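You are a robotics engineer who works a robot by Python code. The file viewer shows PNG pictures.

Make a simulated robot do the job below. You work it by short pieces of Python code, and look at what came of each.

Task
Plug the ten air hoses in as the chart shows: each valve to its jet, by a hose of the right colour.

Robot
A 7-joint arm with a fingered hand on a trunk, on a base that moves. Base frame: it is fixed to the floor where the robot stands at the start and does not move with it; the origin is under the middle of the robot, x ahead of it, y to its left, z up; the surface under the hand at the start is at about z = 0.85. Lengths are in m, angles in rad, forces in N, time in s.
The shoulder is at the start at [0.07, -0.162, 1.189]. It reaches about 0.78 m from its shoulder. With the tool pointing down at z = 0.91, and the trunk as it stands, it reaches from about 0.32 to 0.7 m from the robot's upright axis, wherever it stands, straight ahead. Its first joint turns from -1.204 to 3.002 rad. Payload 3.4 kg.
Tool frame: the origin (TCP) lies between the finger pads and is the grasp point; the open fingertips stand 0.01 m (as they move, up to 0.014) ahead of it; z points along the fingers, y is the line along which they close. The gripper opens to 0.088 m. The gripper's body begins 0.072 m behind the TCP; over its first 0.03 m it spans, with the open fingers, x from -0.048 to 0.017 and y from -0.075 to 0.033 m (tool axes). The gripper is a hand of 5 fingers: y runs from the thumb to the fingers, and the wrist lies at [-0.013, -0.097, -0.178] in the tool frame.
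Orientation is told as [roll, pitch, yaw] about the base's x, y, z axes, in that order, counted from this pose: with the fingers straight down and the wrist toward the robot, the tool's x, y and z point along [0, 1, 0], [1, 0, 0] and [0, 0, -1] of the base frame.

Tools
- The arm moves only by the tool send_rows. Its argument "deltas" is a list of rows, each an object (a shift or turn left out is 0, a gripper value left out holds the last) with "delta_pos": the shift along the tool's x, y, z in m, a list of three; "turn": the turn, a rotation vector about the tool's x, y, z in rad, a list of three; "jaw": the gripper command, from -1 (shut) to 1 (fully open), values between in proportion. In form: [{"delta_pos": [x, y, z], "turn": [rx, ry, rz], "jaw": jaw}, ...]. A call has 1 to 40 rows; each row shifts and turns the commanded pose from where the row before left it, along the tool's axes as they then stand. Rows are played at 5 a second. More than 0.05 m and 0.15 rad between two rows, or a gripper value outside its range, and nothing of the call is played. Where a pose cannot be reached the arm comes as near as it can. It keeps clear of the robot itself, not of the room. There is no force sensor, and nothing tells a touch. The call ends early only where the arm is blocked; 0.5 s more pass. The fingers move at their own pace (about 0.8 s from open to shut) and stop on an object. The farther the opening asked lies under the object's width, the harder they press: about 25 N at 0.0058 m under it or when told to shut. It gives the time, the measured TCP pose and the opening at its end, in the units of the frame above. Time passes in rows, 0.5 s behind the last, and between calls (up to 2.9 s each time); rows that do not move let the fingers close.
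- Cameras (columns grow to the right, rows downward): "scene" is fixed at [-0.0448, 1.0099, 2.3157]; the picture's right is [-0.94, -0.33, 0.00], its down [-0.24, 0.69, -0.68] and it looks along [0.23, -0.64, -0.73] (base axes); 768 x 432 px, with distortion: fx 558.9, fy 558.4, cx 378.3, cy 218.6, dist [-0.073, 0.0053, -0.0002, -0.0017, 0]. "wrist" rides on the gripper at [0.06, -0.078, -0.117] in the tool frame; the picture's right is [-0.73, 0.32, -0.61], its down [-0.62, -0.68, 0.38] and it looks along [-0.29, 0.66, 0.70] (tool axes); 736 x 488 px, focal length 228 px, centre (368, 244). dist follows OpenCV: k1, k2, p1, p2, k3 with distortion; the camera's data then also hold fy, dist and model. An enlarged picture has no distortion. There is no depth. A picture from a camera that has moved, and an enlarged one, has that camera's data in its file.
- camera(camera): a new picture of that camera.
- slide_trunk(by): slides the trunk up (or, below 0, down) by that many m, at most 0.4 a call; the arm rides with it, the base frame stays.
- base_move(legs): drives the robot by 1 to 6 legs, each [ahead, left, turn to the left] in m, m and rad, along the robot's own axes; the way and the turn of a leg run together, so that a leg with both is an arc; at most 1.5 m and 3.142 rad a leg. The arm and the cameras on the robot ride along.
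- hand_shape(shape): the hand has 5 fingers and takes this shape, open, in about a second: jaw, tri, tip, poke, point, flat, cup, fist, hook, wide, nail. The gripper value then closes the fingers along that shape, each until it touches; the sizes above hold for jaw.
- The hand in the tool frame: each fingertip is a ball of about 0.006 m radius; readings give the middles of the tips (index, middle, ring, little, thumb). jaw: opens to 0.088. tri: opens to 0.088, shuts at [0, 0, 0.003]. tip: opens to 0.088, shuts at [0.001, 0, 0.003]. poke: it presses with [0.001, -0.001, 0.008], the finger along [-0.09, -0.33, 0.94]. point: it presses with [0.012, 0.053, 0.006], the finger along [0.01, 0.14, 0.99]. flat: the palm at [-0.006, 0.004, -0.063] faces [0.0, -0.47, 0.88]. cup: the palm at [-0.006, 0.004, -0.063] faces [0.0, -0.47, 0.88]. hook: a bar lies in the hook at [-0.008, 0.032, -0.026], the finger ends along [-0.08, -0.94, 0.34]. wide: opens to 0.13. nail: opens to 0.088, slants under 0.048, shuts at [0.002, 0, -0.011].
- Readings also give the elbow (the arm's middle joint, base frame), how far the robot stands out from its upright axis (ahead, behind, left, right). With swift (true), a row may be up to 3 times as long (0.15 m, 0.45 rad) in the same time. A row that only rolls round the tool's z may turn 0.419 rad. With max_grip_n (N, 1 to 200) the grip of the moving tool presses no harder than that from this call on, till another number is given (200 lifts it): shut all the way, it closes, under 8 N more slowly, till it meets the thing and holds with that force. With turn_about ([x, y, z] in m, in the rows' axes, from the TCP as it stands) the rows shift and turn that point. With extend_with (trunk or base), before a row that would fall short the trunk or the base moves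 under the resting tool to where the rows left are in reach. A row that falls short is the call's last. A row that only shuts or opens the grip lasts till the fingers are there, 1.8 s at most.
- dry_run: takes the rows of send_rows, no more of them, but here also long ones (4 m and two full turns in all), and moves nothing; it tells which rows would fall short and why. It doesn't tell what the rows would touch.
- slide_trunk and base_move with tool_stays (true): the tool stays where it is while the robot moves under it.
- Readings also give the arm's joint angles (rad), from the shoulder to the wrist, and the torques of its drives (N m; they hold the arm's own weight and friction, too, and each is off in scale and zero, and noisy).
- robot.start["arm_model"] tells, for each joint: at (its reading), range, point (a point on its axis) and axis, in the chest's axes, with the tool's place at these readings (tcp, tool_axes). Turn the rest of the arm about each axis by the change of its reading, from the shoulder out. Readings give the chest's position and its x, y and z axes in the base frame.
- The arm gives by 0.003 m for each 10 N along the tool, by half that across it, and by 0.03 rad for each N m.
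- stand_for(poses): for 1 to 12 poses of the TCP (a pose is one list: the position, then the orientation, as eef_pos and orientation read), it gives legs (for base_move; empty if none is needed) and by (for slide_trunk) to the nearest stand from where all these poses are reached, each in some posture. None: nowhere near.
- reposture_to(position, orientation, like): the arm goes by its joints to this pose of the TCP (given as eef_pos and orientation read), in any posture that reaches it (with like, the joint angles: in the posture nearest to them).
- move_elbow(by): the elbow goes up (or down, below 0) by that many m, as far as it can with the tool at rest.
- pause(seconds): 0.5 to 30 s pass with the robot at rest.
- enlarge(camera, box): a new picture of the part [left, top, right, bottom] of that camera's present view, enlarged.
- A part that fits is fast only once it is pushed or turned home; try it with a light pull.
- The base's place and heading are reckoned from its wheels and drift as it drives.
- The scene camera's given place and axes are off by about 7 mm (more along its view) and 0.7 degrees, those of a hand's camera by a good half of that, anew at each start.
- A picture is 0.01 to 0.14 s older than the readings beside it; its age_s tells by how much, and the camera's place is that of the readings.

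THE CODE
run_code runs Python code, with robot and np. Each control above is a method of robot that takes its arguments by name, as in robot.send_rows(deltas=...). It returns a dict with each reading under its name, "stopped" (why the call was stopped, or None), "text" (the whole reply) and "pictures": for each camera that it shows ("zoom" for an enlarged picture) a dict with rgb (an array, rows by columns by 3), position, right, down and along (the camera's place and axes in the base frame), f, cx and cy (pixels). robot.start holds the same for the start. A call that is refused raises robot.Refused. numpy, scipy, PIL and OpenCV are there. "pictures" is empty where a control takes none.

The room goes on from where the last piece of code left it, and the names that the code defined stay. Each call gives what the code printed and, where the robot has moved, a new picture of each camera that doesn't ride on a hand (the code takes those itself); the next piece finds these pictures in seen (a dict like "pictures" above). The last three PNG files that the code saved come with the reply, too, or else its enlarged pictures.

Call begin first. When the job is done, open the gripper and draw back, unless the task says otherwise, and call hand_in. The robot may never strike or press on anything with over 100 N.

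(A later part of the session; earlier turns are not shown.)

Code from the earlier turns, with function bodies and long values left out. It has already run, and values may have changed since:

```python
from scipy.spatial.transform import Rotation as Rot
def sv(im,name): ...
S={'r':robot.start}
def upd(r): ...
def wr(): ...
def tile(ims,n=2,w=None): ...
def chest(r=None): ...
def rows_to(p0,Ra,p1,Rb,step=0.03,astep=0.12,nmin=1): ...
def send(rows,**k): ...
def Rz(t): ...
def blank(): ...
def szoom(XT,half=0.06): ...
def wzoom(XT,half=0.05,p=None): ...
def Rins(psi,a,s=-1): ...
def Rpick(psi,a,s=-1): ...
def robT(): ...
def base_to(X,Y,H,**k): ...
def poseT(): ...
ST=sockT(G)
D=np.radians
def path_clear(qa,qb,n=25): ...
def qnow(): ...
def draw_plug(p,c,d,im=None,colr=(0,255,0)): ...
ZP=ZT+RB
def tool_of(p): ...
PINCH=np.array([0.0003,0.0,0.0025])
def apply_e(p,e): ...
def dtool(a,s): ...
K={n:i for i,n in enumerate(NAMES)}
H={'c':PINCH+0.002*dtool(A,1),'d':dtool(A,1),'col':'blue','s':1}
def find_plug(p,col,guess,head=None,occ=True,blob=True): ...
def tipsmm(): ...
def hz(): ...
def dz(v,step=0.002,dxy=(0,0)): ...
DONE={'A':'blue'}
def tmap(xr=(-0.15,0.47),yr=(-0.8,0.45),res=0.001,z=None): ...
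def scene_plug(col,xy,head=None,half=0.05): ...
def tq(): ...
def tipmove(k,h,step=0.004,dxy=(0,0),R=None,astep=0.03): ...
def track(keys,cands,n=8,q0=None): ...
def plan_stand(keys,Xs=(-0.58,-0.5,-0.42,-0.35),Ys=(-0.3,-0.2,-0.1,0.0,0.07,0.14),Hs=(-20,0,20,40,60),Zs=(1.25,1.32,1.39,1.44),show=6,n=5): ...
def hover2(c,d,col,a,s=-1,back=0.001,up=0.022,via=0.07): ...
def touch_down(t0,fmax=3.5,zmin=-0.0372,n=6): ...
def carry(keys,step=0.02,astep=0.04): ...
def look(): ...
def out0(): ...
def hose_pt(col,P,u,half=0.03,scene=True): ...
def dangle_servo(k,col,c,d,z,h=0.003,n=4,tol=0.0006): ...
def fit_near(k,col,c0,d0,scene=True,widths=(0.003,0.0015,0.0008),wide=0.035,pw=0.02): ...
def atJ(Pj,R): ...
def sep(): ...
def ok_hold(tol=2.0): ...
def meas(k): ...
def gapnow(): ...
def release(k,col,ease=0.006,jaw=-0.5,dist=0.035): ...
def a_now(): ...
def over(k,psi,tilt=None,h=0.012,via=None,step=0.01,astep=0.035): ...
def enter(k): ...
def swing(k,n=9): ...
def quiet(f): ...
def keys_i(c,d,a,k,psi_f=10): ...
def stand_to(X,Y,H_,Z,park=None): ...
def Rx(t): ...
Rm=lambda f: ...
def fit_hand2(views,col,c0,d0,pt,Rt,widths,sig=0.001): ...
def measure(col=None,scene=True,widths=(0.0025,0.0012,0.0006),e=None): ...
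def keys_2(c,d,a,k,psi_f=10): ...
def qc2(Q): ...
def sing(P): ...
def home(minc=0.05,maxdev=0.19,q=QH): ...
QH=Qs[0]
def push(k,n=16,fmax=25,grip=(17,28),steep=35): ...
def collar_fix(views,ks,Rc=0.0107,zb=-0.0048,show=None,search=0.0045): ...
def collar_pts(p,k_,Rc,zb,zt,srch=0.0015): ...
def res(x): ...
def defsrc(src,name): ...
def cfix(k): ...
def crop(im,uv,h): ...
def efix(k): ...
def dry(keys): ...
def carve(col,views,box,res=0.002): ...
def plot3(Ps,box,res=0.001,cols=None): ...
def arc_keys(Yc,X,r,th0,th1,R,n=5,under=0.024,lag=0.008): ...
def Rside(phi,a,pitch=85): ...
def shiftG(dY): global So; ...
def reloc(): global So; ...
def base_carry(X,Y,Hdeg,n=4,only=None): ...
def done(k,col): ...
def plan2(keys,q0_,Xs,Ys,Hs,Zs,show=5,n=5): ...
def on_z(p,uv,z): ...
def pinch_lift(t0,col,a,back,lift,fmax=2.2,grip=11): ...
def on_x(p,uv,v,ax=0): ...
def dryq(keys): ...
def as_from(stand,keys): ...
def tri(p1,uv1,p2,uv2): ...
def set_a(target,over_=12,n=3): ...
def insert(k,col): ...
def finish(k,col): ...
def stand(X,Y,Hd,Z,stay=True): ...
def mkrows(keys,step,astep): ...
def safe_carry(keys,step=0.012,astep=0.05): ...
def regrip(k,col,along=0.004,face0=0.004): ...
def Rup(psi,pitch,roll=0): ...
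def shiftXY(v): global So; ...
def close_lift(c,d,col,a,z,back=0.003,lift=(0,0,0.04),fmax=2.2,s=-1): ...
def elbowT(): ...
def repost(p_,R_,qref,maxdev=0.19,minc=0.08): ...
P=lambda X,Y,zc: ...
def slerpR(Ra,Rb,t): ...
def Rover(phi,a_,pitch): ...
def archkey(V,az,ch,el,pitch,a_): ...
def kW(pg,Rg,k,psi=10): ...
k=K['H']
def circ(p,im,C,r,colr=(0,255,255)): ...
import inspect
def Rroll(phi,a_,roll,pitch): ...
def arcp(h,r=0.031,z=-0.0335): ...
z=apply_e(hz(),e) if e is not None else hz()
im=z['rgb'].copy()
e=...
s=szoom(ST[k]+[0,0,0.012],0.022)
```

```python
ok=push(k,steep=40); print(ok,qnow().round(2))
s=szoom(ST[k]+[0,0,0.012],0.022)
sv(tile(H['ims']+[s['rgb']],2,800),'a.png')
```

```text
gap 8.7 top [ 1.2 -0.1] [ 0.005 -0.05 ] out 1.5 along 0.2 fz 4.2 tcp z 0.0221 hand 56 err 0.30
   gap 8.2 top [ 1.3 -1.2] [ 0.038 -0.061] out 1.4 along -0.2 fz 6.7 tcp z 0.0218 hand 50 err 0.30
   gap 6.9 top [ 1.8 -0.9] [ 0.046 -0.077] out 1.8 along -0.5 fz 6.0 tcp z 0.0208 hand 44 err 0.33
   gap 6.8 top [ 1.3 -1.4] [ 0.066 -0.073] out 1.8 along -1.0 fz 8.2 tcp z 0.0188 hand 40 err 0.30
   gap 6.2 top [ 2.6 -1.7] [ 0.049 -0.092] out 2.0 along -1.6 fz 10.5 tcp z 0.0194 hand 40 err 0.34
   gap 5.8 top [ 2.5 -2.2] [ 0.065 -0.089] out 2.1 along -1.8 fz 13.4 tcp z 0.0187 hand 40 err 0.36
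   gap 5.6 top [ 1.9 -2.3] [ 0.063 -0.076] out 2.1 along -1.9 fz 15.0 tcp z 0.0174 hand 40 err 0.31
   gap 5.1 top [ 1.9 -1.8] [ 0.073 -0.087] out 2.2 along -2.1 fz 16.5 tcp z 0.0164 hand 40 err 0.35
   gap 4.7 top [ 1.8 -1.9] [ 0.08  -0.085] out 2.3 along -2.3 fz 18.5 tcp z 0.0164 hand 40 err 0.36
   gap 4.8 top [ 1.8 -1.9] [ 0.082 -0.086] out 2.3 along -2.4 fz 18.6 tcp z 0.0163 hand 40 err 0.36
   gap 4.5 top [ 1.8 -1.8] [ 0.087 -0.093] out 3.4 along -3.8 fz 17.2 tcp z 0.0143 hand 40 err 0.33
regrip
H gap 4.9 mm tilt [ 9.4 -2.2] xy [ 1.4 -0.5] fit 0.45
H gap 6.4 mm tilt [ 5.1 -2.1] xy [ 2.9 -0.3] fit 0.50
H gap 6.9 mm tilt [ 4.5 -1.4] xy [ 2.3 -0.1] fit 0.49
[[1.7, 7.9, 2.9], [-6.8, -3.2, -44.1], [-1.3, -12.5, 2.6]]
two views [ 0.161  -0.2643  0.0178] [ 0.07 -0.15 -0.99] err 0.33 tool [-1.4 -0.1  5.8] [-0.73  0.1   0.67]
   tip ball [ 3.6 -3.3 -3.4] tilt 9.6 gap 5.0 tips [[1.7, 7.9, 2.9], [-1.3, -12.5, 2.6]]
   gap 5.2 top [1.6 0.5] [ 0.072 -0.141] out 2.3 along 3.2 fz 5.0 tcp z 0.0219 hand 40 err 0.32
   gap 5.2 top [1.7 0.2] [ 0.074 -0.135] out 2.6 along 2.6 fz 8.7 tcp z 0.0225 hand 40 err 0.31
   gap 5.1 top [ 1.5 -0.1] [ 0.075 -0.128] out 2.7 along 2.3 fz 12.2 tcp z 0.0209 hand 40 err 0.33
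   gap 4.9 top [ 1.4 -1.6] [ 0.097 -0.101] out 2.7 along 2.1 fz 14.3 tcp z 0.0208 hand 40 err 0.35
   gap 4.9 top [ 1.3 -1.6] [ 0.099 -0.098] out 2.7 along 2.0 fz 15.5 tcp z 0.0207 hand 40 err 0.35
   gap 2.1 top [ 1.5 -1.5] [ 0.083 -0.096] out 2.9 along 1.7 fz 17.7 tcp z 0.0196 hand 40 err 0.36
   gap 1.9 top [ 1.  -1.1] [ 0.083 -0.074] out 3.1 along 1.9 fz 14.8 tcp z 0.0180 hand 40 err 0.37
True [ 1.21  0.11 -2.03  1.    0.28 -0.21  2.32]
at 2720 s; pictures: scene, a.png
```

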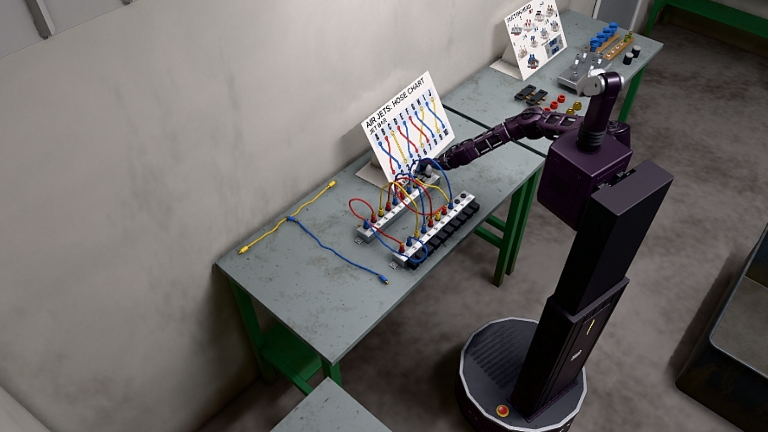

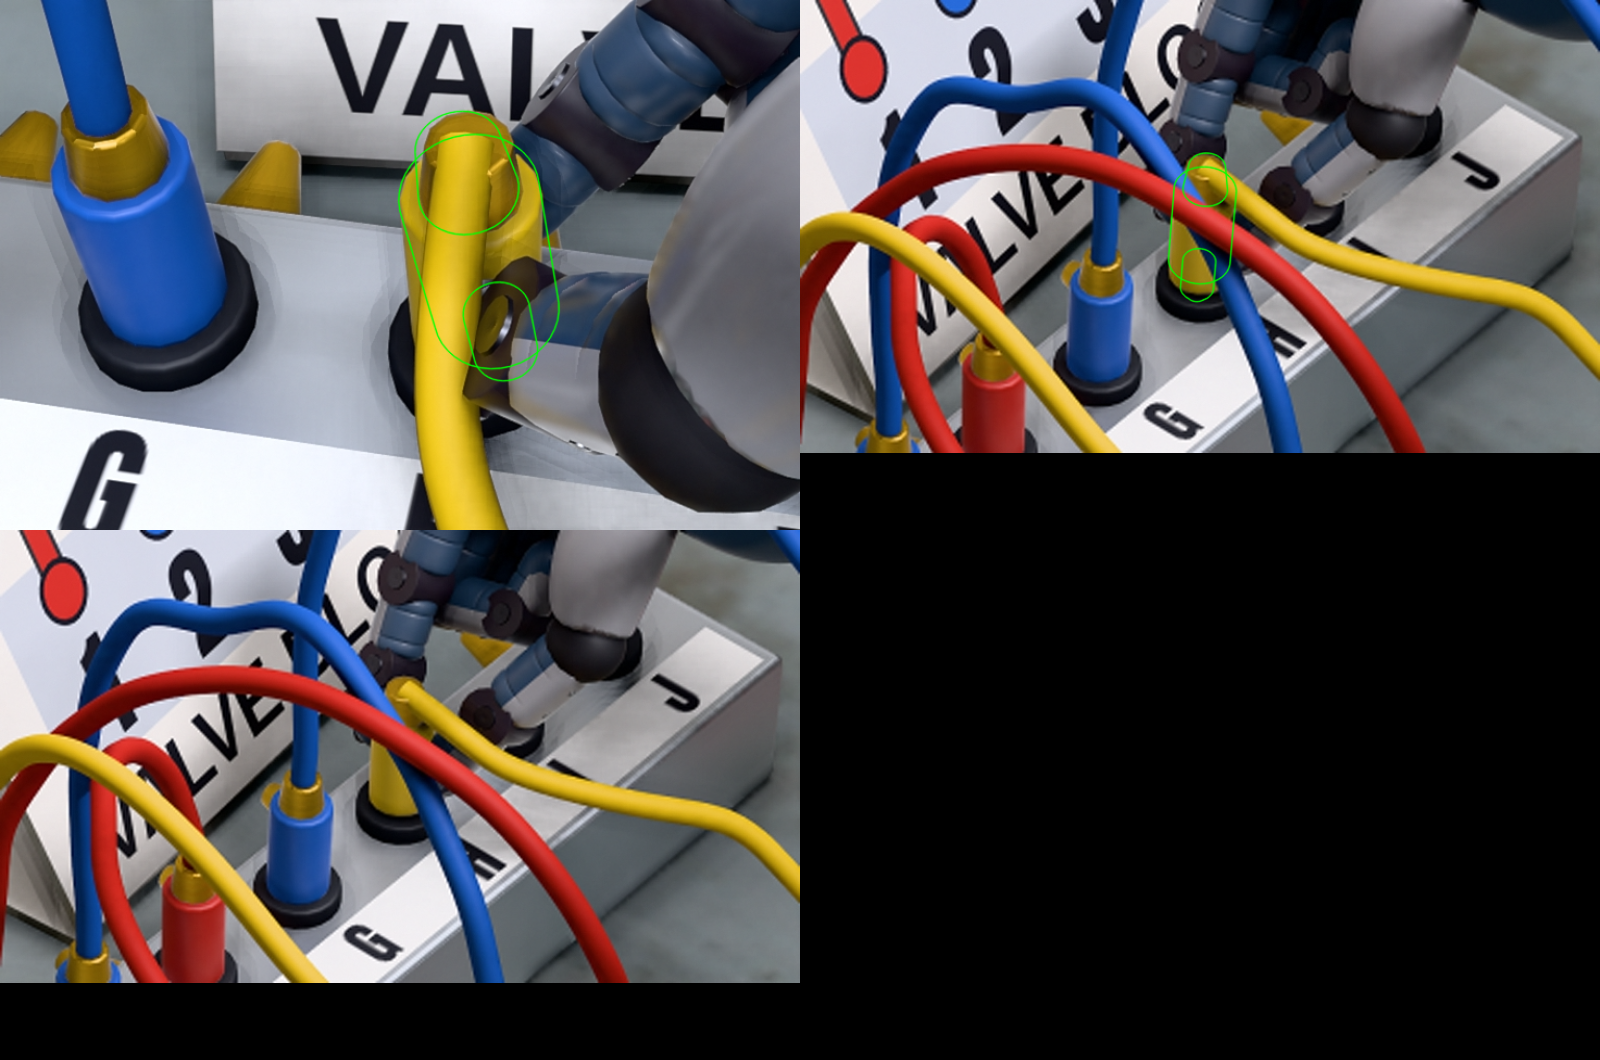

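```python
g=finish(k,'yellow'); print(g)
```

```text
fz 6.4
H gap 1.5 mm tilt [4.5 0.4] xy [0.2 0.6] fit 0.45
H collar gap -1.1 score 0.74 dx 1
(np.float64(0.0015131896637011527), np.float64(-0.0011000000000000003))
at 2724 s; pictures: scene, a.png
```

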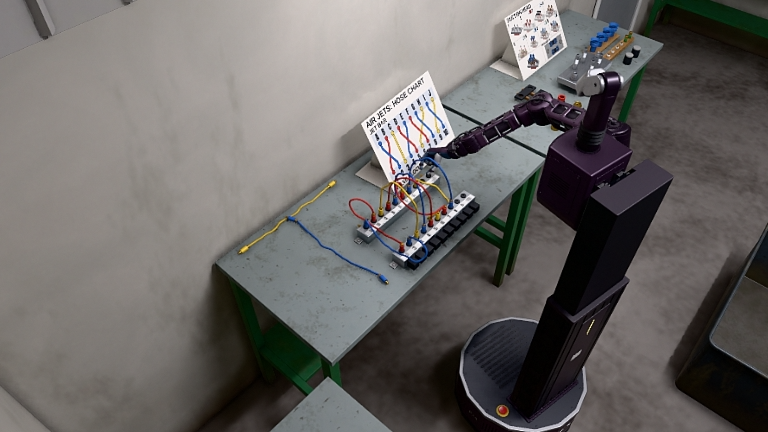

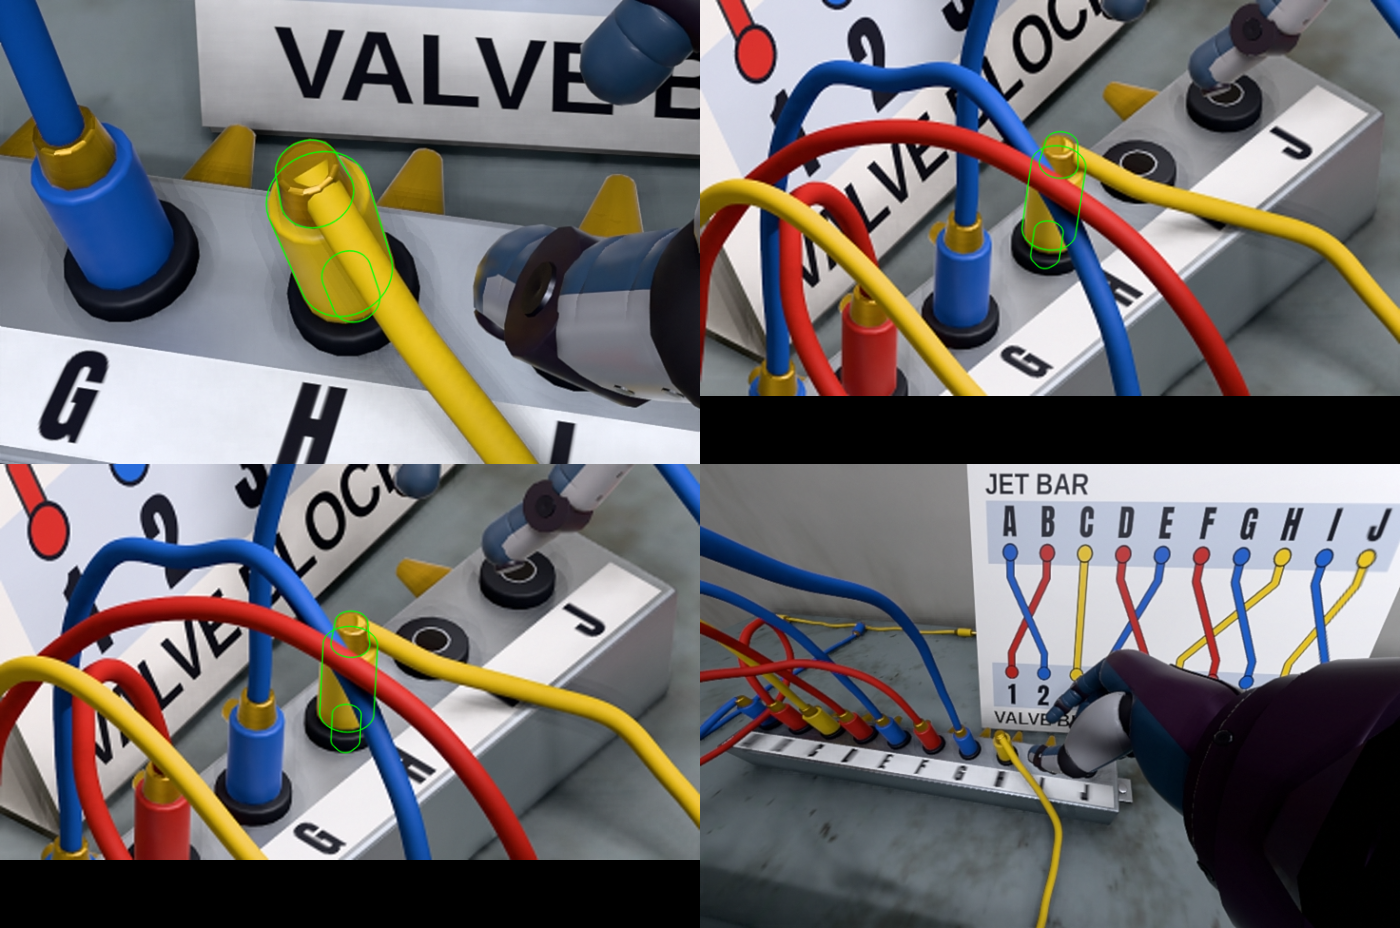

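```python
done(k,'yellow'); S['m2']=False; S['noscene']=False; S['h0']=0.0075
pt,Rt=poseT()
safe_carry([([0.13,-0.40,0.10],Rins(D(-15),D(30))),([0.08,-0.44,0.22],Rins(D(-10),D(10)))],step=0.02,astep=0.06)
print(qnow().round(2),DONE)
m=tmap(xr=(-0.12,0.48),yr=(-0.2,0.45),res=0.0007); sv(m,'m.png')
```

```text
[ 1.94  0.6  -2.15  1.87  1.06 -0.81  1.58] {'A': 'blue', 'B': 'red', '1': 'red', '2': 'blue', '3': 'yellow', 'C': 'yellow', '4': 'blue', '5': 'red', 'D': 'red', 'E': 'blue', '6': 'yellow', '7': 'red', 'F': 'red', '8': 'blue', 'G': 'blue', 'H': 'yellow'}
at 2727 s; pictures: scene, m.png
```

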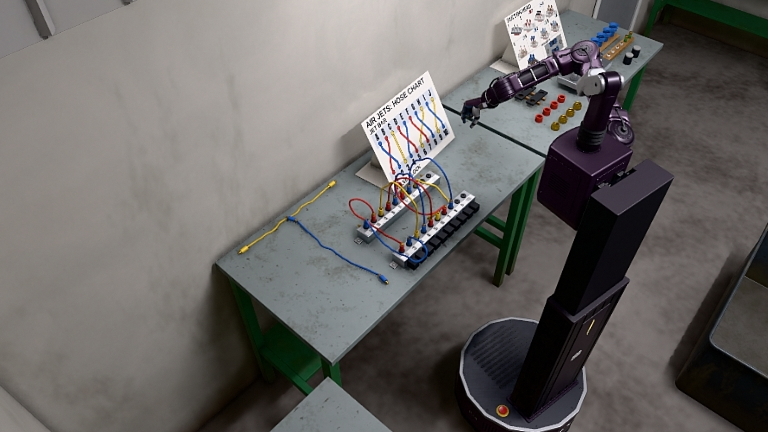

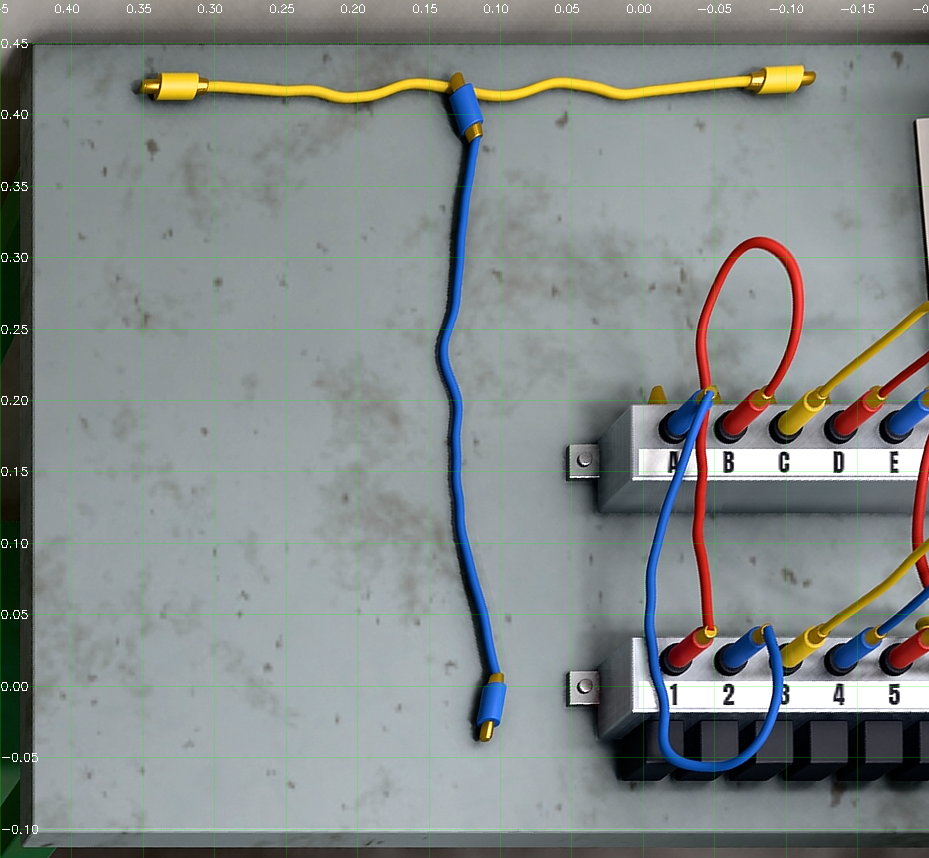

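```python
keys=[([0.40,0.325,0.04],Rup(0,14)),([0.42,0.325,-0.035],Rup(0,14)),([0.25,0.33,0.0],Rup(10,5)),([0.1,0.33,-0.03],Rup(20,0))]
c_,q_=plan_stand(keys,Xs=(-0.38,-0.335),Ys=(0.05,0.1,0.145),Hs=(20,35,51,65,80),Zs=(1.15,1.2,1.25,1.3),show=8)
print(QH)
s=szoom(np.array([0.42,0.33,-0.03]),0.08); sv(s['rgb'],'a.png')
```

```text
here [40. 40. 40. 40. 40.]
[-0.38  0.14] 51 1.2 score 4.37 worst 2.96 [ 1.36  0.89 -1.65  0.95  0.69 -0.92  1.39] [ 1.53  1.04 -2.14  2.12  0.53 -1.26  1.99]
[-0.34  0.1 ] 51 1.25 score 4.37 worst 2.92 [ 1.25  0.78 -1.61  0.99  0.55 -1.    1.57] [ 1.43  0.76 -2.2   2.    0.49 -1.3   2.22]
[-0.34  0.14] 35 1.2 score 4.39 worst 2.99 [ 1.34  0.53 -1.55  0.97  0.57 -1.05  1.39] [ 1.6   0.55 -2.23  2.07  0.61 -1.28  2.14]
[-0.34  0.05] 65 1.25 score 4.46 worst 2.93 [ 1.07  0.99 -1.34  1.    0.5  -1.05  1.54] [ 1.41  0.96 -2.17  1.99  0.52 -1.3   2.25]
[-0.34  0.05] 51 1.15 score 4.65 worst 3.06 [ 1.57  0.69 -1.86  0.95  0.82 -1.08  1.49] [ 1.8   0.64 -2.28  2.03  0.84 -1.28  2.18]
[-0.34  0.14] 65 1.3 score 4.82 worst 3.36 [ 0.35  0.99 -0.38  1.18  0.19 -1.02  1.33] [-0.01  1.06 -0.71  2.07  0.09 -1.36  1.76]
[-0.34  0.14] 35 1.15 score 4.91 worst 3.41 [ 1.48  0.57 -1.64  1.05  0.68 -1.11  1.38] [ 1.8   0.54 -2.28  2.15  0.75 -1.26  2.16]
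[-0.34  0.1 ] 80 1.3 score 5.02 worst 3.34 [ 0.04  1.27 -0.4   1.15  0.4  -0.92  1.65] [-0.41  1.1  -0.3   2.06  0.13 -1.34  1.86]
[-0.154   0.6444  0.1694  2.15    0.0388 -0.6734  0.6328]
at 2727 s; pictures: a.png
```

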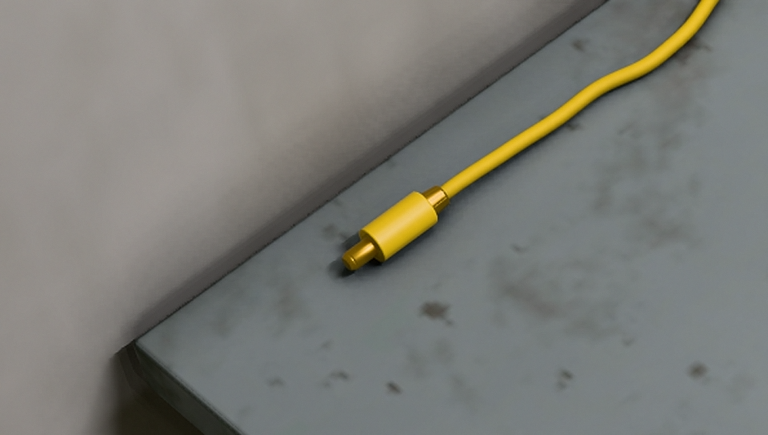

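```python
upd(robot.slide_trunk(by=0.13)); print(poseT()[0].round(3),elbowT())
base_to(-0.44,0.10,D(51)); base_to(-0.339,0.108,D(51))
print(poseT()[0].round(3),elbowT(),qnow().round(2))
keys=[([0.20,0.33,0.27],Rup(20,10))]
print(dryq(keys)); blank()
```

```text
[ 0.08  -0.439  0.353] [-0.191 -0.636  0.631]
base [-0.4471  0.0948  0.9003] None
base [-0.336   0.1113  0.8913] None
[0.053 0.497 0.352] [0.11  0.167 0.632] [ 1.96  0.59 -2.16  1.87  1.07 -0.81  1.58]
(True, 'every row is in reach')
at 2737 s; pictures: scene, n.png
```

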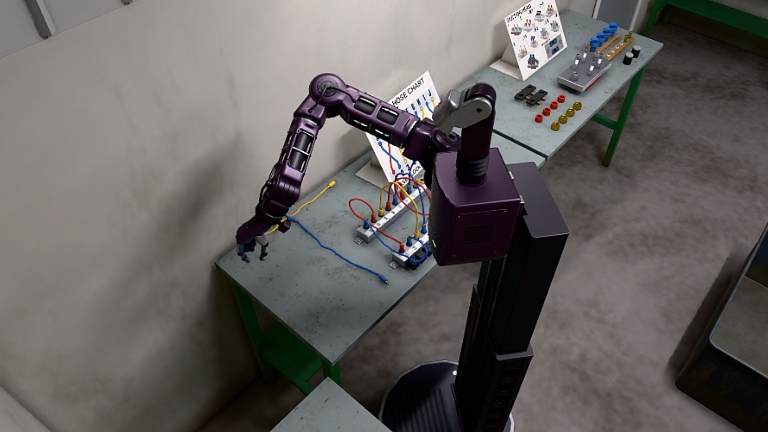

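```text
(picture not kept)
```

```python
safe_carry([([0.27,0.31,0.27],Rup(10,12))],step=0.025,astep=0.08)
upd(robot.slide_trunk(by=float(1.25-chest()[0][2]))); print(poseT()[0].round(3),elbowT(),qnow().round(2))
safe_carry([([0.37,0.315,0.03],Rup(0,14))],step=0.015,astep=0.06)
cs,ds,hs=scene_plug('yellow',(0.42,0.325),D(90))
z=wzoom(cs,0.06); c,d,e=find_plug(z,'yellow',cs,D(90)); print(c,d,e,qnow().round(2),elbowT())
sv(tile([draw_plug(z,c,d),wr()['rgb']],2,700),'a.png')
```

```text
[0.271 0.31  0.081] [0.139 0.047 0.367] [ 1.75  1.02 -2.24  1.84  0.57 -1.2   1.96]
scene plug [ 0.4196  0.3271 -0.0381] [0.004 1.    0.   ] 0.18
[ 0.4137  0.3463 -0.0381] [-0.008  1.     0.   ] 0.1724610755393649 [ 1.56  0.84 -2.19  1.28  0.68 -1.    1.91] [0.136 0.102 0.323]
at 2745 s; pictures: scene, a.png
```

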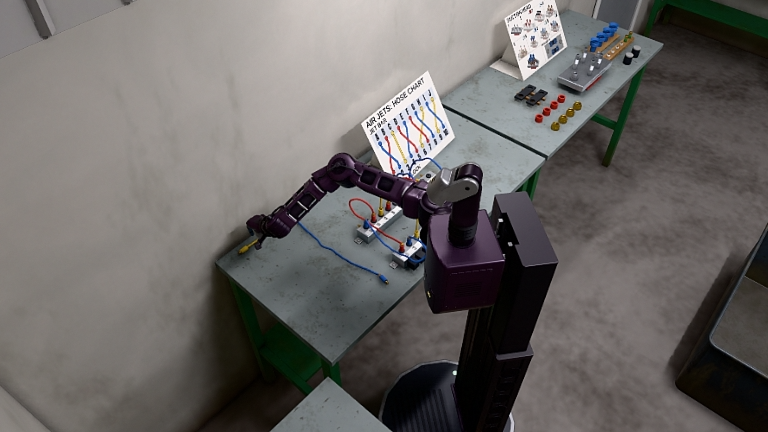

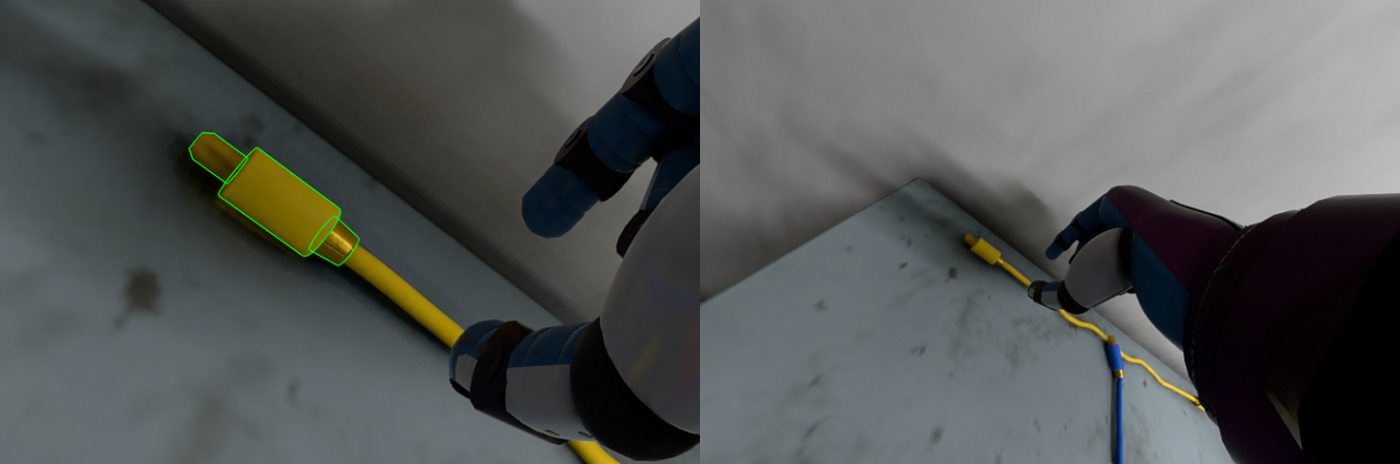

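```python
shiftXY(c-cs); print(robT(),poseT()[0])
cs,ds,hs=scene_plug('yellow',(0.425,-0.098),D(-88))
def pickR(d,a,pitch=0):
    psi=np.arctan2(d[1],d[0])+np.pi/2
    return Rz(psi)@Rot.from_rotvec([0,-D(pitch),0]).as_matrix()@Rpick(0,D(a))
Rg=pickR(ds,76,8); pg=cs-Rg@PINCH
keys=[([0.38,0.1,0.06],Rup(0,12)),(pg+[-0.02,0,0.06],Rg),(pg,Rg),(pg+[-0.04,0.05,0.1],Rg)]
print(dryq(keys))
r=robT(); sc,w,QS=track(keys,[np.r_[r,z] for z in (1.2,1.25,1.3,1.35)],5,q0=qnow()); print(sc,w); print(QS[::5,1].round(2))
c_,Q_=plan2(keys[1:],qnow(),(-0.335,),(0.0,0.05,0.1),(20,30,40,51),(1.25,1.3,1.35))
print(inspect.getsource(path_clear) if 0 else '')
sv(szoom(np.array([0.4,-0.1,-0.03]),0.12)['rgb'],'a.png')
```

```text
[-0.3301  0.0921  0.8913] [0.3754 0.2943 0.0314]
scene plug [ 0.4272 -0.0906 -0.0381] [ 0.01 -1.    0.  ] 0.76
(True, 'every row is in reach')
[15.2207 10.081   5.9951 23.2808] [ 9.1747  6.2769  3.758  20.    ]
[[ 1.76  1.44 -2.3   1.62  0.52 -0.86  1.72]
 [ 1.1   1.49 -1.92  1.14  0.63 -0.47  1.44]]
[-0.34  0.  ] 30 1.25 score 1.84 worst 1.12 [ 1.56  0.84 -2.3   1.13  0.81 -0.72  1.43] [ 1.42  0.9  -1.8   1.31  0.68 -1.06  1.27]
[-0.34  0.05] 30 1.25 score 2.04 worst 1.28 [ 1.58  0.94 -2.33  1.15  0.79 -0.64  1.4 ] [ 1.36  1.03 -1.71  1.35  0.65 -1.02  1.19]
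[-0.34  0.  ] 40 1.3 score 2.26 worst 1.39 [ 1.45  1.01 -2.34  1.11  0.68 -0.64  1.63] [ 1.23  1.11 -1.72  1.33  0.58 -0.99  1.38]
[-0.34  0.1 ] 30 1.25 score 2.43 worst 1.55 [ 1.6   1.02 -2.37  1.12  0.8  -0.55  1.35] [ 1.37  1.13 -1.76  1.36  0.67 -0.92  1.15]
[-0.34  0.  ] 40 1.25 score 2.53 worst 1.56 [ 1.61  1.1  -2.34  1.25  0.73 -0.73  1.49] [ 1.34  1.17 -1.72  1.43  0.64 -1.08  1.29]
at 2745 s; pictures: scene, a.png
```

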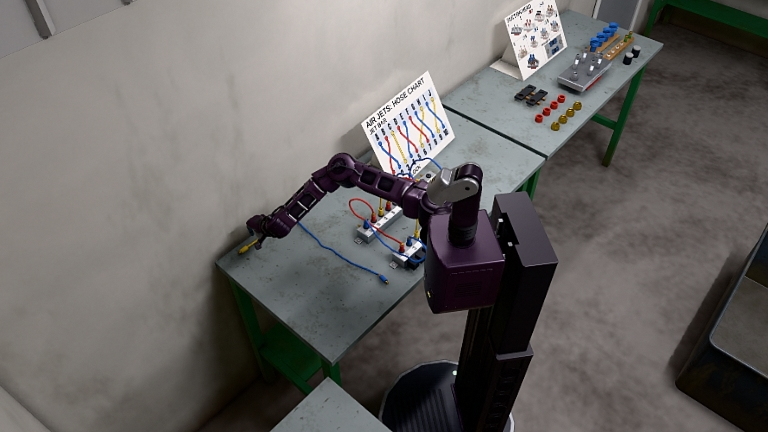

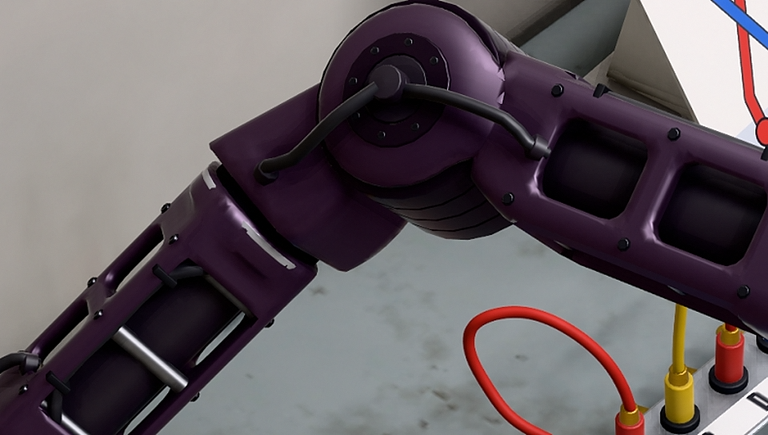

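```python
safe_carry([([0.36,0.25,0.07],Rup(0,12))],step=0.015,astep=0.06)
stand(-0.333,0.09,36,1.28)
cs=np.array([0.425,-0.098,ZP]); ds=np.array([np.cos(D(-88)),np.sin(D(-88)),0])
Rg=pickR(ds,76,8); pg=cs-Rg@PINCH
safe_carry([([0.37,0.08,0.08],Rup(0,12))],step=0.02,astep=0.06); print(elbowT(),qnow().round(2))
safe_carry([(pg+[-0.035,0.02,0.09],Rg)],step=0.015,astep=0.06); print(elbowT(),qnow().round(2))
z=wzoom(cs,0.06); c,d,e=find_plug(z,'yellow',cs,D(-88)); print(c,d,e)
sv(tile([draw_plug(z,c,d),wr()['rgb'],szoom(np.array([0.25,-0.08,0.1]),0.2)['rgb']],2,700),'a.png')
```

```text
base [-0.3328  0.0888  0.6253] None
chest 1.277 [ 1.53  0.59 -2.12  1.22  0.72 -0.98  1.82] [0.36  0.248 0.067]
[ 0.104 -0.112  0.371] [ 1.55  1.08 -2.09  1.53  0.53 -0.87  1.72]
[ 0.079 -0.158  0.365] [ 1.5   1.25 -2.13  1.33  0.62 -0.7   1.35]
[ 0.4303 -0.1013 -0.0381] [ 0.0581 -0.9983  0.    ] 0.22887671380875896
at 2757 s; pictures: scene, a.png
```

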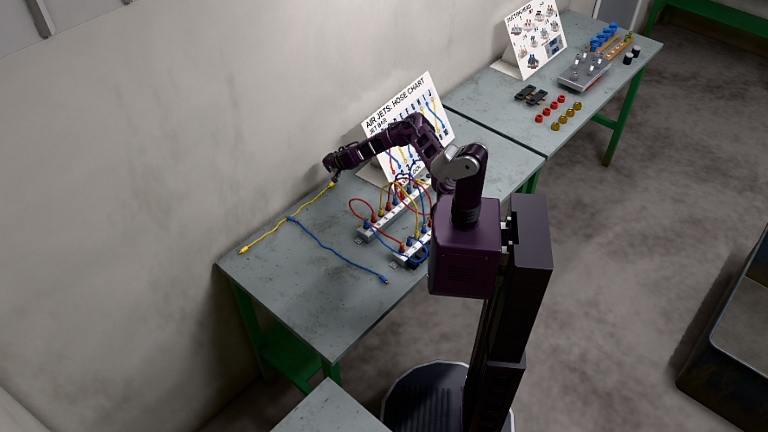

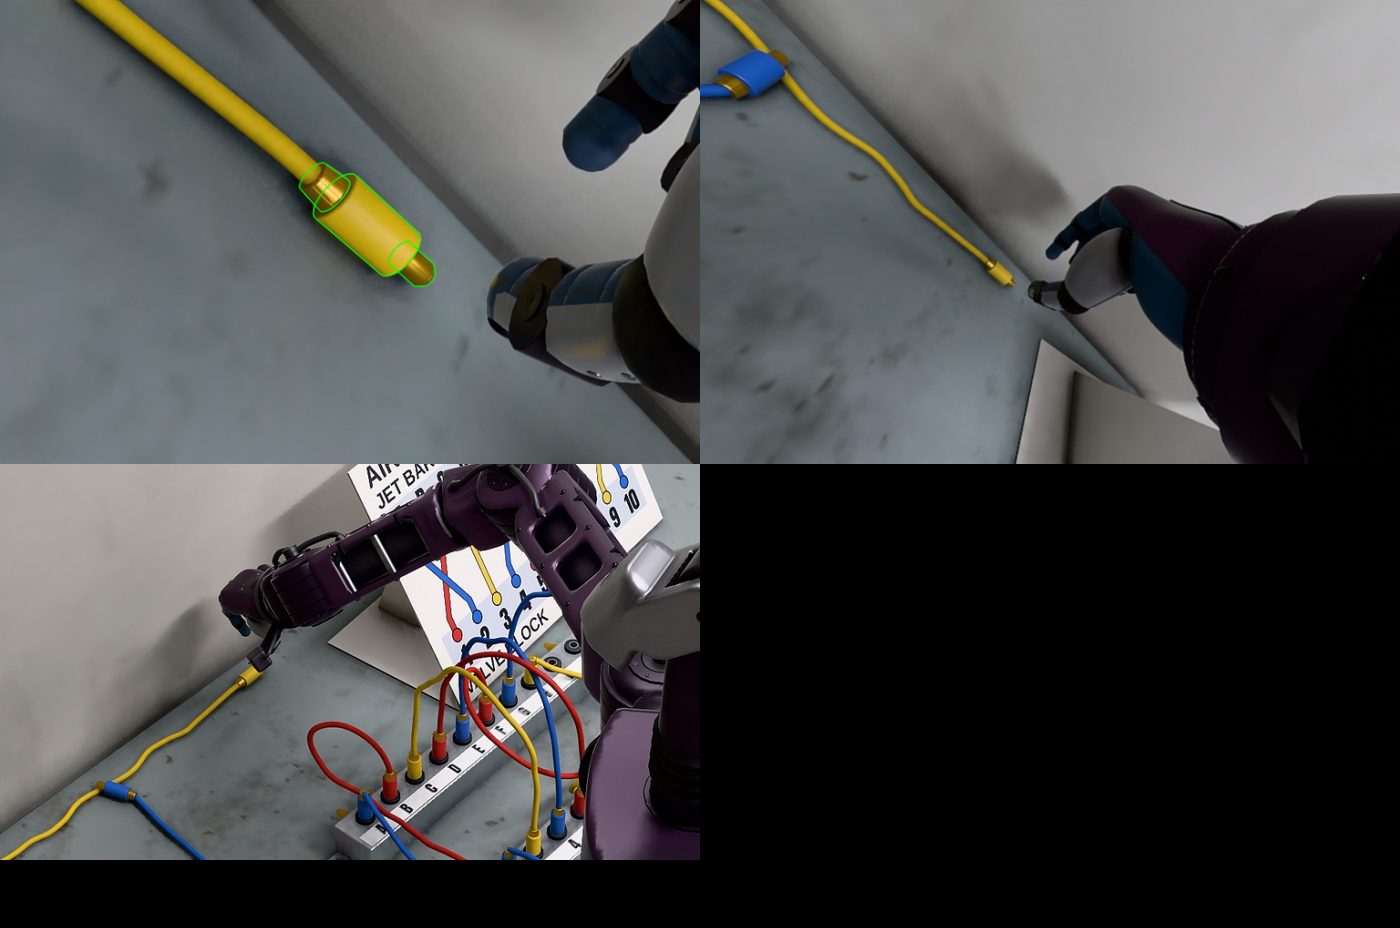

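```python
shiftXY(c-cs); c=cs.copy()
send([{'jaw':-0.55}],max_grip_n=11)
Rg=pickR(d,76,7); pg=c-0.001*d-Rg@PINCH
safe_carry([(pg+[-0.006,0.003,0.022],Rg)],step=0.01,astep=0.05); print(elbowT(),qnow().round(2))
z=wzoom(c,0.035); c,d,e=find_plug(z,'yellow',c,np.arctan2(d[1],d[0]),blob=False); print(c,d,e)
sv(tile([draw_plug(z,c,d),wr()['rgb'],szoom(np.array([0.25,-0.08,0.1]),0.2)['rgb'],szoom(c+[0,0,0.04],0.07)['rgb']],2,700),'a.png')
```

```text
[ 0.094 -0.096  0.312] [ 1.23  1.01 -2.15  0.81  0.81 -0.35  1.3 ]
[ 0.4242 -0.0973 -0.0381] [ 0.0596 -0.9982  0.    ] 0.1532280273823899
at 2760 s; pictures: scene, a.png
```

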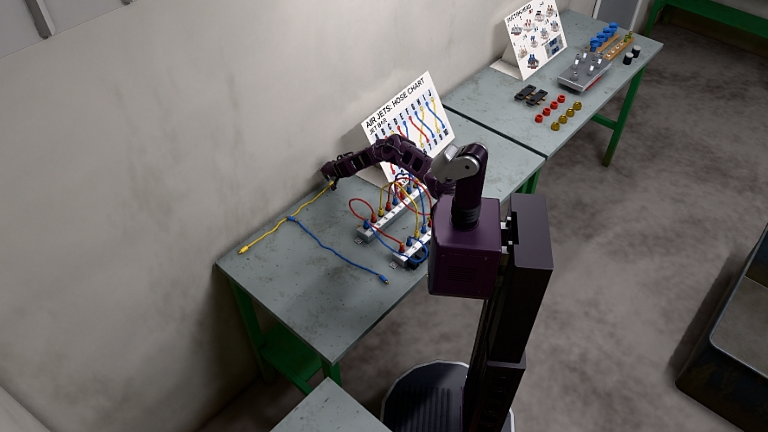

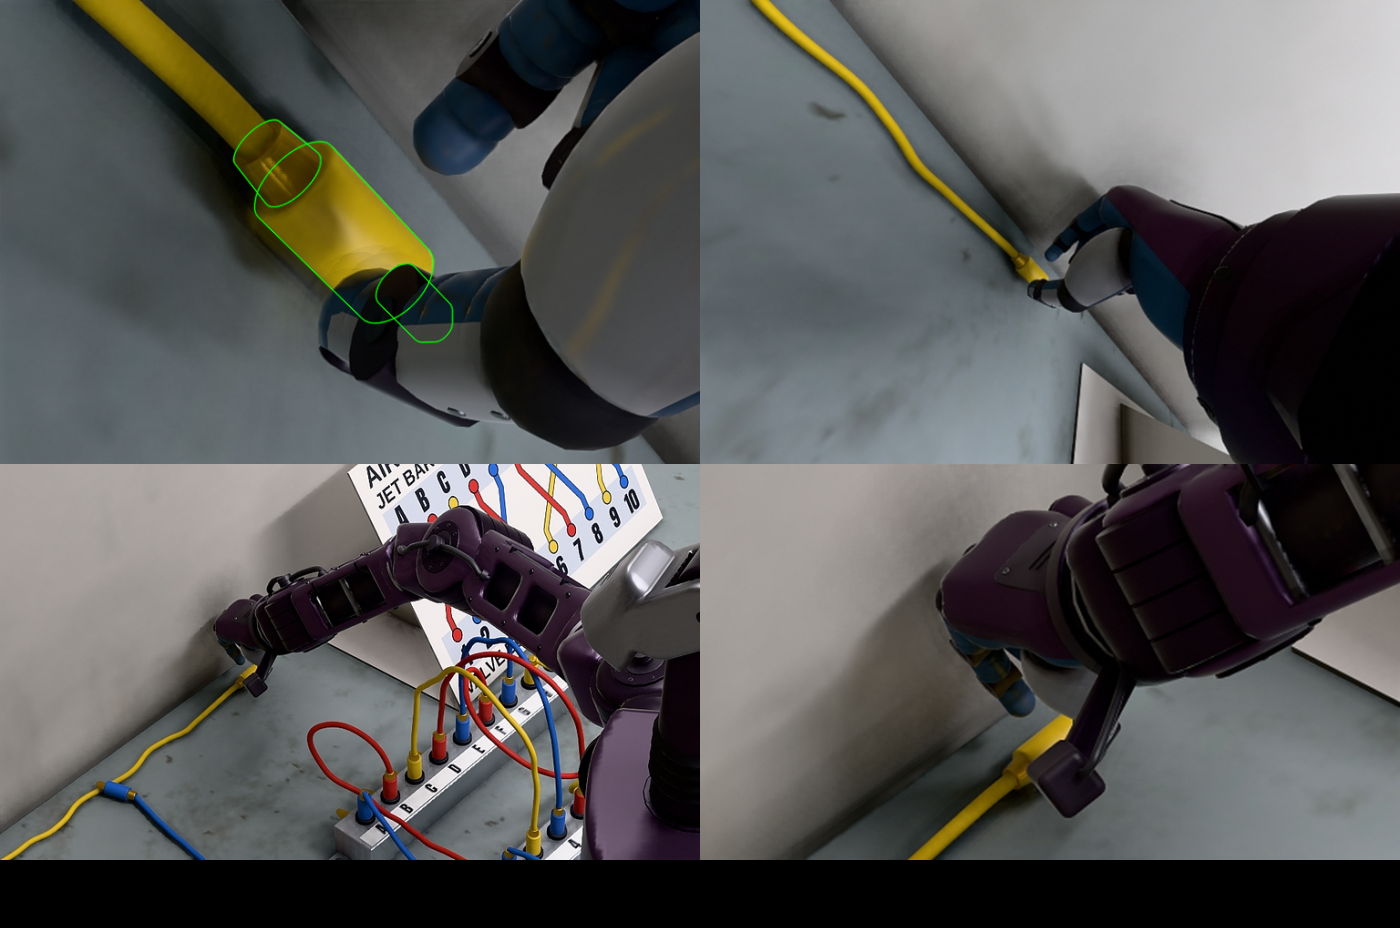

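```python
a_=D(76); Rg=pickR(d,76,7); pg=c-0.002*d-Rg@PINCH+[0,0,0.001]; pt,Rt=tool_of(z); mid=np.r_[pg[:2],pt[2]-0.004]
send(rows_to(pt,Rt,mid,Rg,0.01,0.08)+rows_to(mid,Rg,pg+[0,0,0.004],Rg,0.005)); t0=tq()
f,zt=touch_down(t0,fmax=2.2)
if f>4: dz(0.0012)
send([{'jaw':-1},{}],max_grip_n=11); print(tipsmm(),sep())
H.update(col='yellow',s=-1,c=PINCH+0.002*dtool(a_,-1),d=dtool(a_,-1))
if 0.019<sep()<0.027:
    pt,Rt=poseT(); carry([(pt+[-0.002,0,0.008],None)],step=0.004); carry([(pt+[-0.03,0.008,0.05],None)],step=0.008); look(); print(out0(),a_now())
sv(tile([hz()['rgb'],wr()['rgb'],szoom(np.array([0.38,0.1,0.0]),0.2)['rgb']],2,700),'a.png')
```

```text
z -0.0311 fz 1.6
 z -0.0313 fz 1.0
 z -0.0313 fz 2.5
[[1.1, 8.9, 5.3], [-7.3, -2.9, -44.6], [0.1, -11.7, 1.4]] 0.020989759407863635
plug [ 0.3915 -0.0848  0.0116] [ 0.06 -1.   -0.07] err 0.08 | tool [ 1.  -1.3  5.4] [-0.95 -0.01  0.31] a 72 out 3.0 along 0.2 sh [0. 0. 0.] 
(np.float64(4.5), np.float64(1.7)) 72.16100501047582
at 2768 s; pictures: scene, a.png
```

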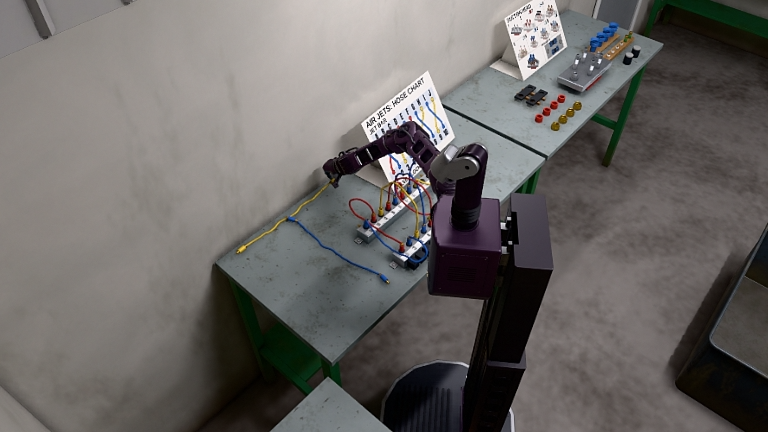

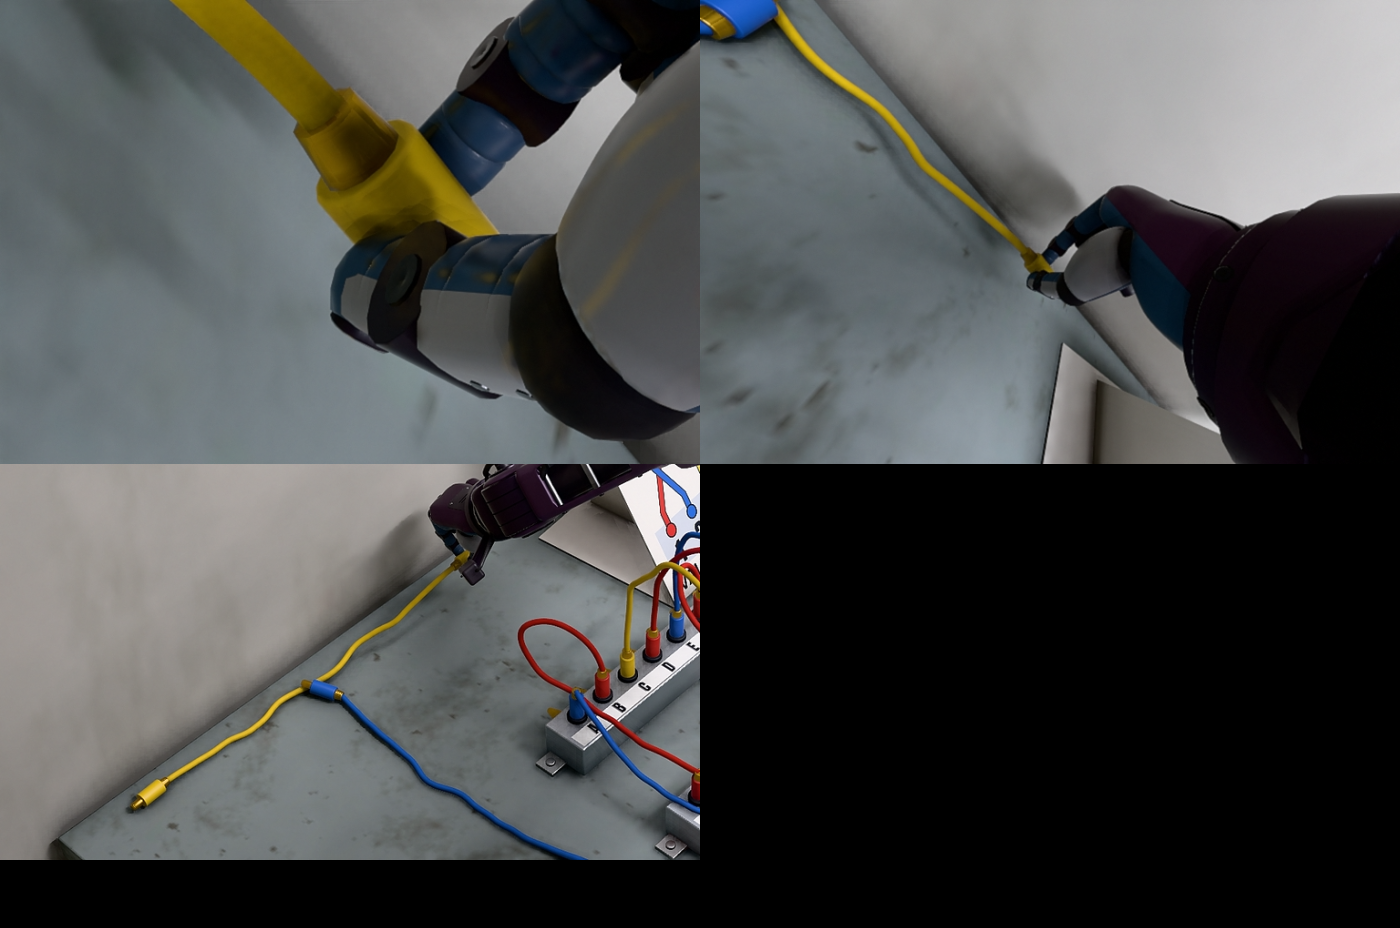

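```python
Rl=Rpick(D(5),D(72)); pl=np.array([0.365,-0.08,ZP+0.002])-Rl@H['c']
safe_carry([(pl+[0,0,0.02],Rl),(pl,Rl)],step=0.006,astep=0.04)
send([{'jaw':-0.5},{}],max_grip_n=11); dz(0.022,step=0.006); print(elbowT(),qnow().round(2))
z=wzoom(np.array([0.365,-0.08,ZP]),0.04); c,d,e=find_plug(z,'yellow',np.array([0.365,-0.08,ZP]),D(-88)); print(c,d,e)
c,d,z=hover2(c,d,'yellow',D(76),via=0)
sv(tile([draw_plug(z,c,d),wr()['rgb']],2,700),'a.png')
```

```text
[ 0.08  -0.136  0.333] [ 1.28  1.15 -2.03  1.17  0.75 -0.64  1.19]
[ 0.3649 -0.0865 -0.0381] [-0.1897 -0.9818  0.    ] 0.16223789016329382
plug [ 0.365  -0.0858 -0.0381] [-0.188 -0.982  0.   ] 0.09 q [ 1.26  1.09 -2.02  1.09  0.84 -0.75  1.36]
at 2775 s; pictures: scene, a.png
```

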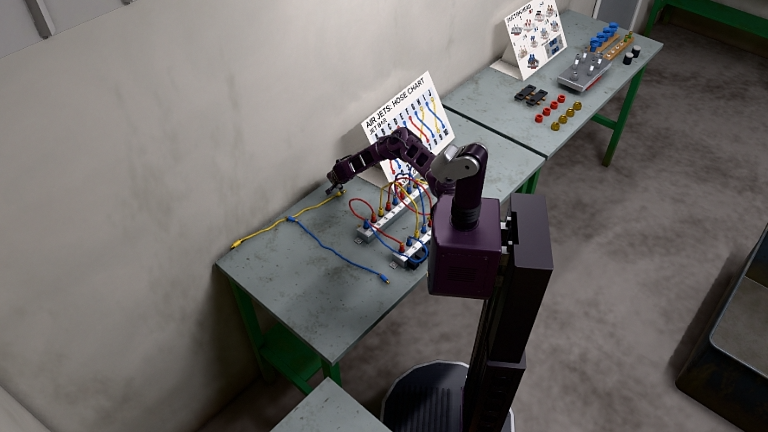

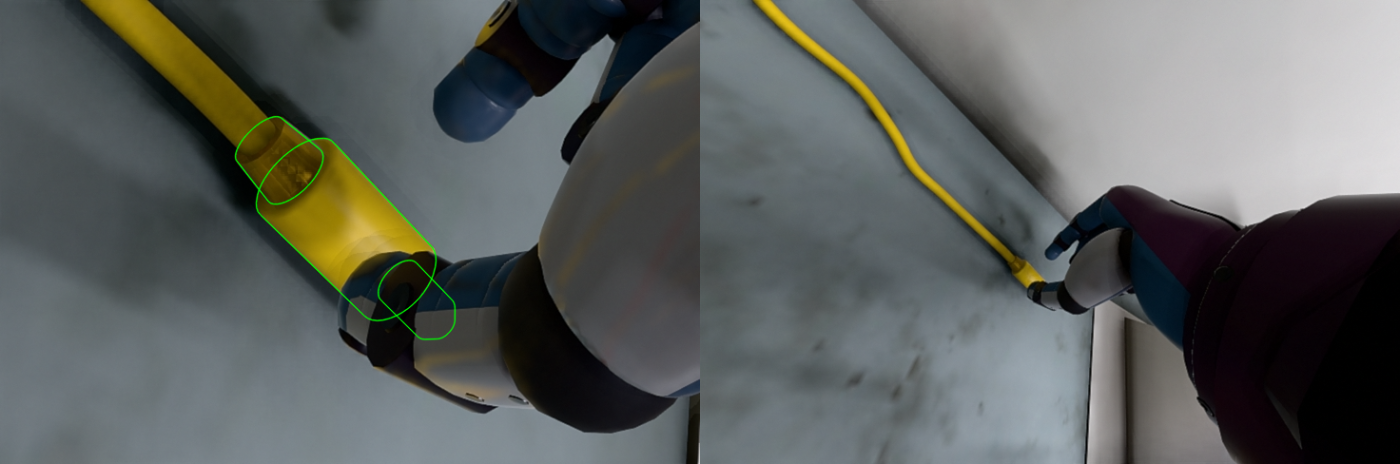

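```python
dz(0.04,step=0.01)
send([{'jaw':-1},{}],max_grip_n=8)
Rg=Rup(15,14)
safe_carry([([0.37,0.02,0.04],Rg),([0.39,0.13,0.02],Rg)],step=0.015,astep=0.06); print(qnow().round(2),elbowT())
ctr=np.array([0.40,0.125,ZP]); z=wzoom(ctr,0.05)
c,d,e=find_plug(z,'blue',ctr,D(17)); print(c,d,e)
m=tmap(xr=(-0.12,0.48),yr=(-0.2,0.45),res=0.0008); sv(m,'m.png')
sv(tile([draw_plug(z,c,d),wr()['rgb']],2,700),'a.png')
```

```text
[ 1.24  0.93 -1.86  1.18  0.39 -0.52  1.59] [ 0.105 -0.071  0.312]
[ 0.397   0.1246 -0.0381] [0.9397 0.3419 0.    ] 0.2803792240511505
at 2786 s; pictures: scene, m.png, a.png
```

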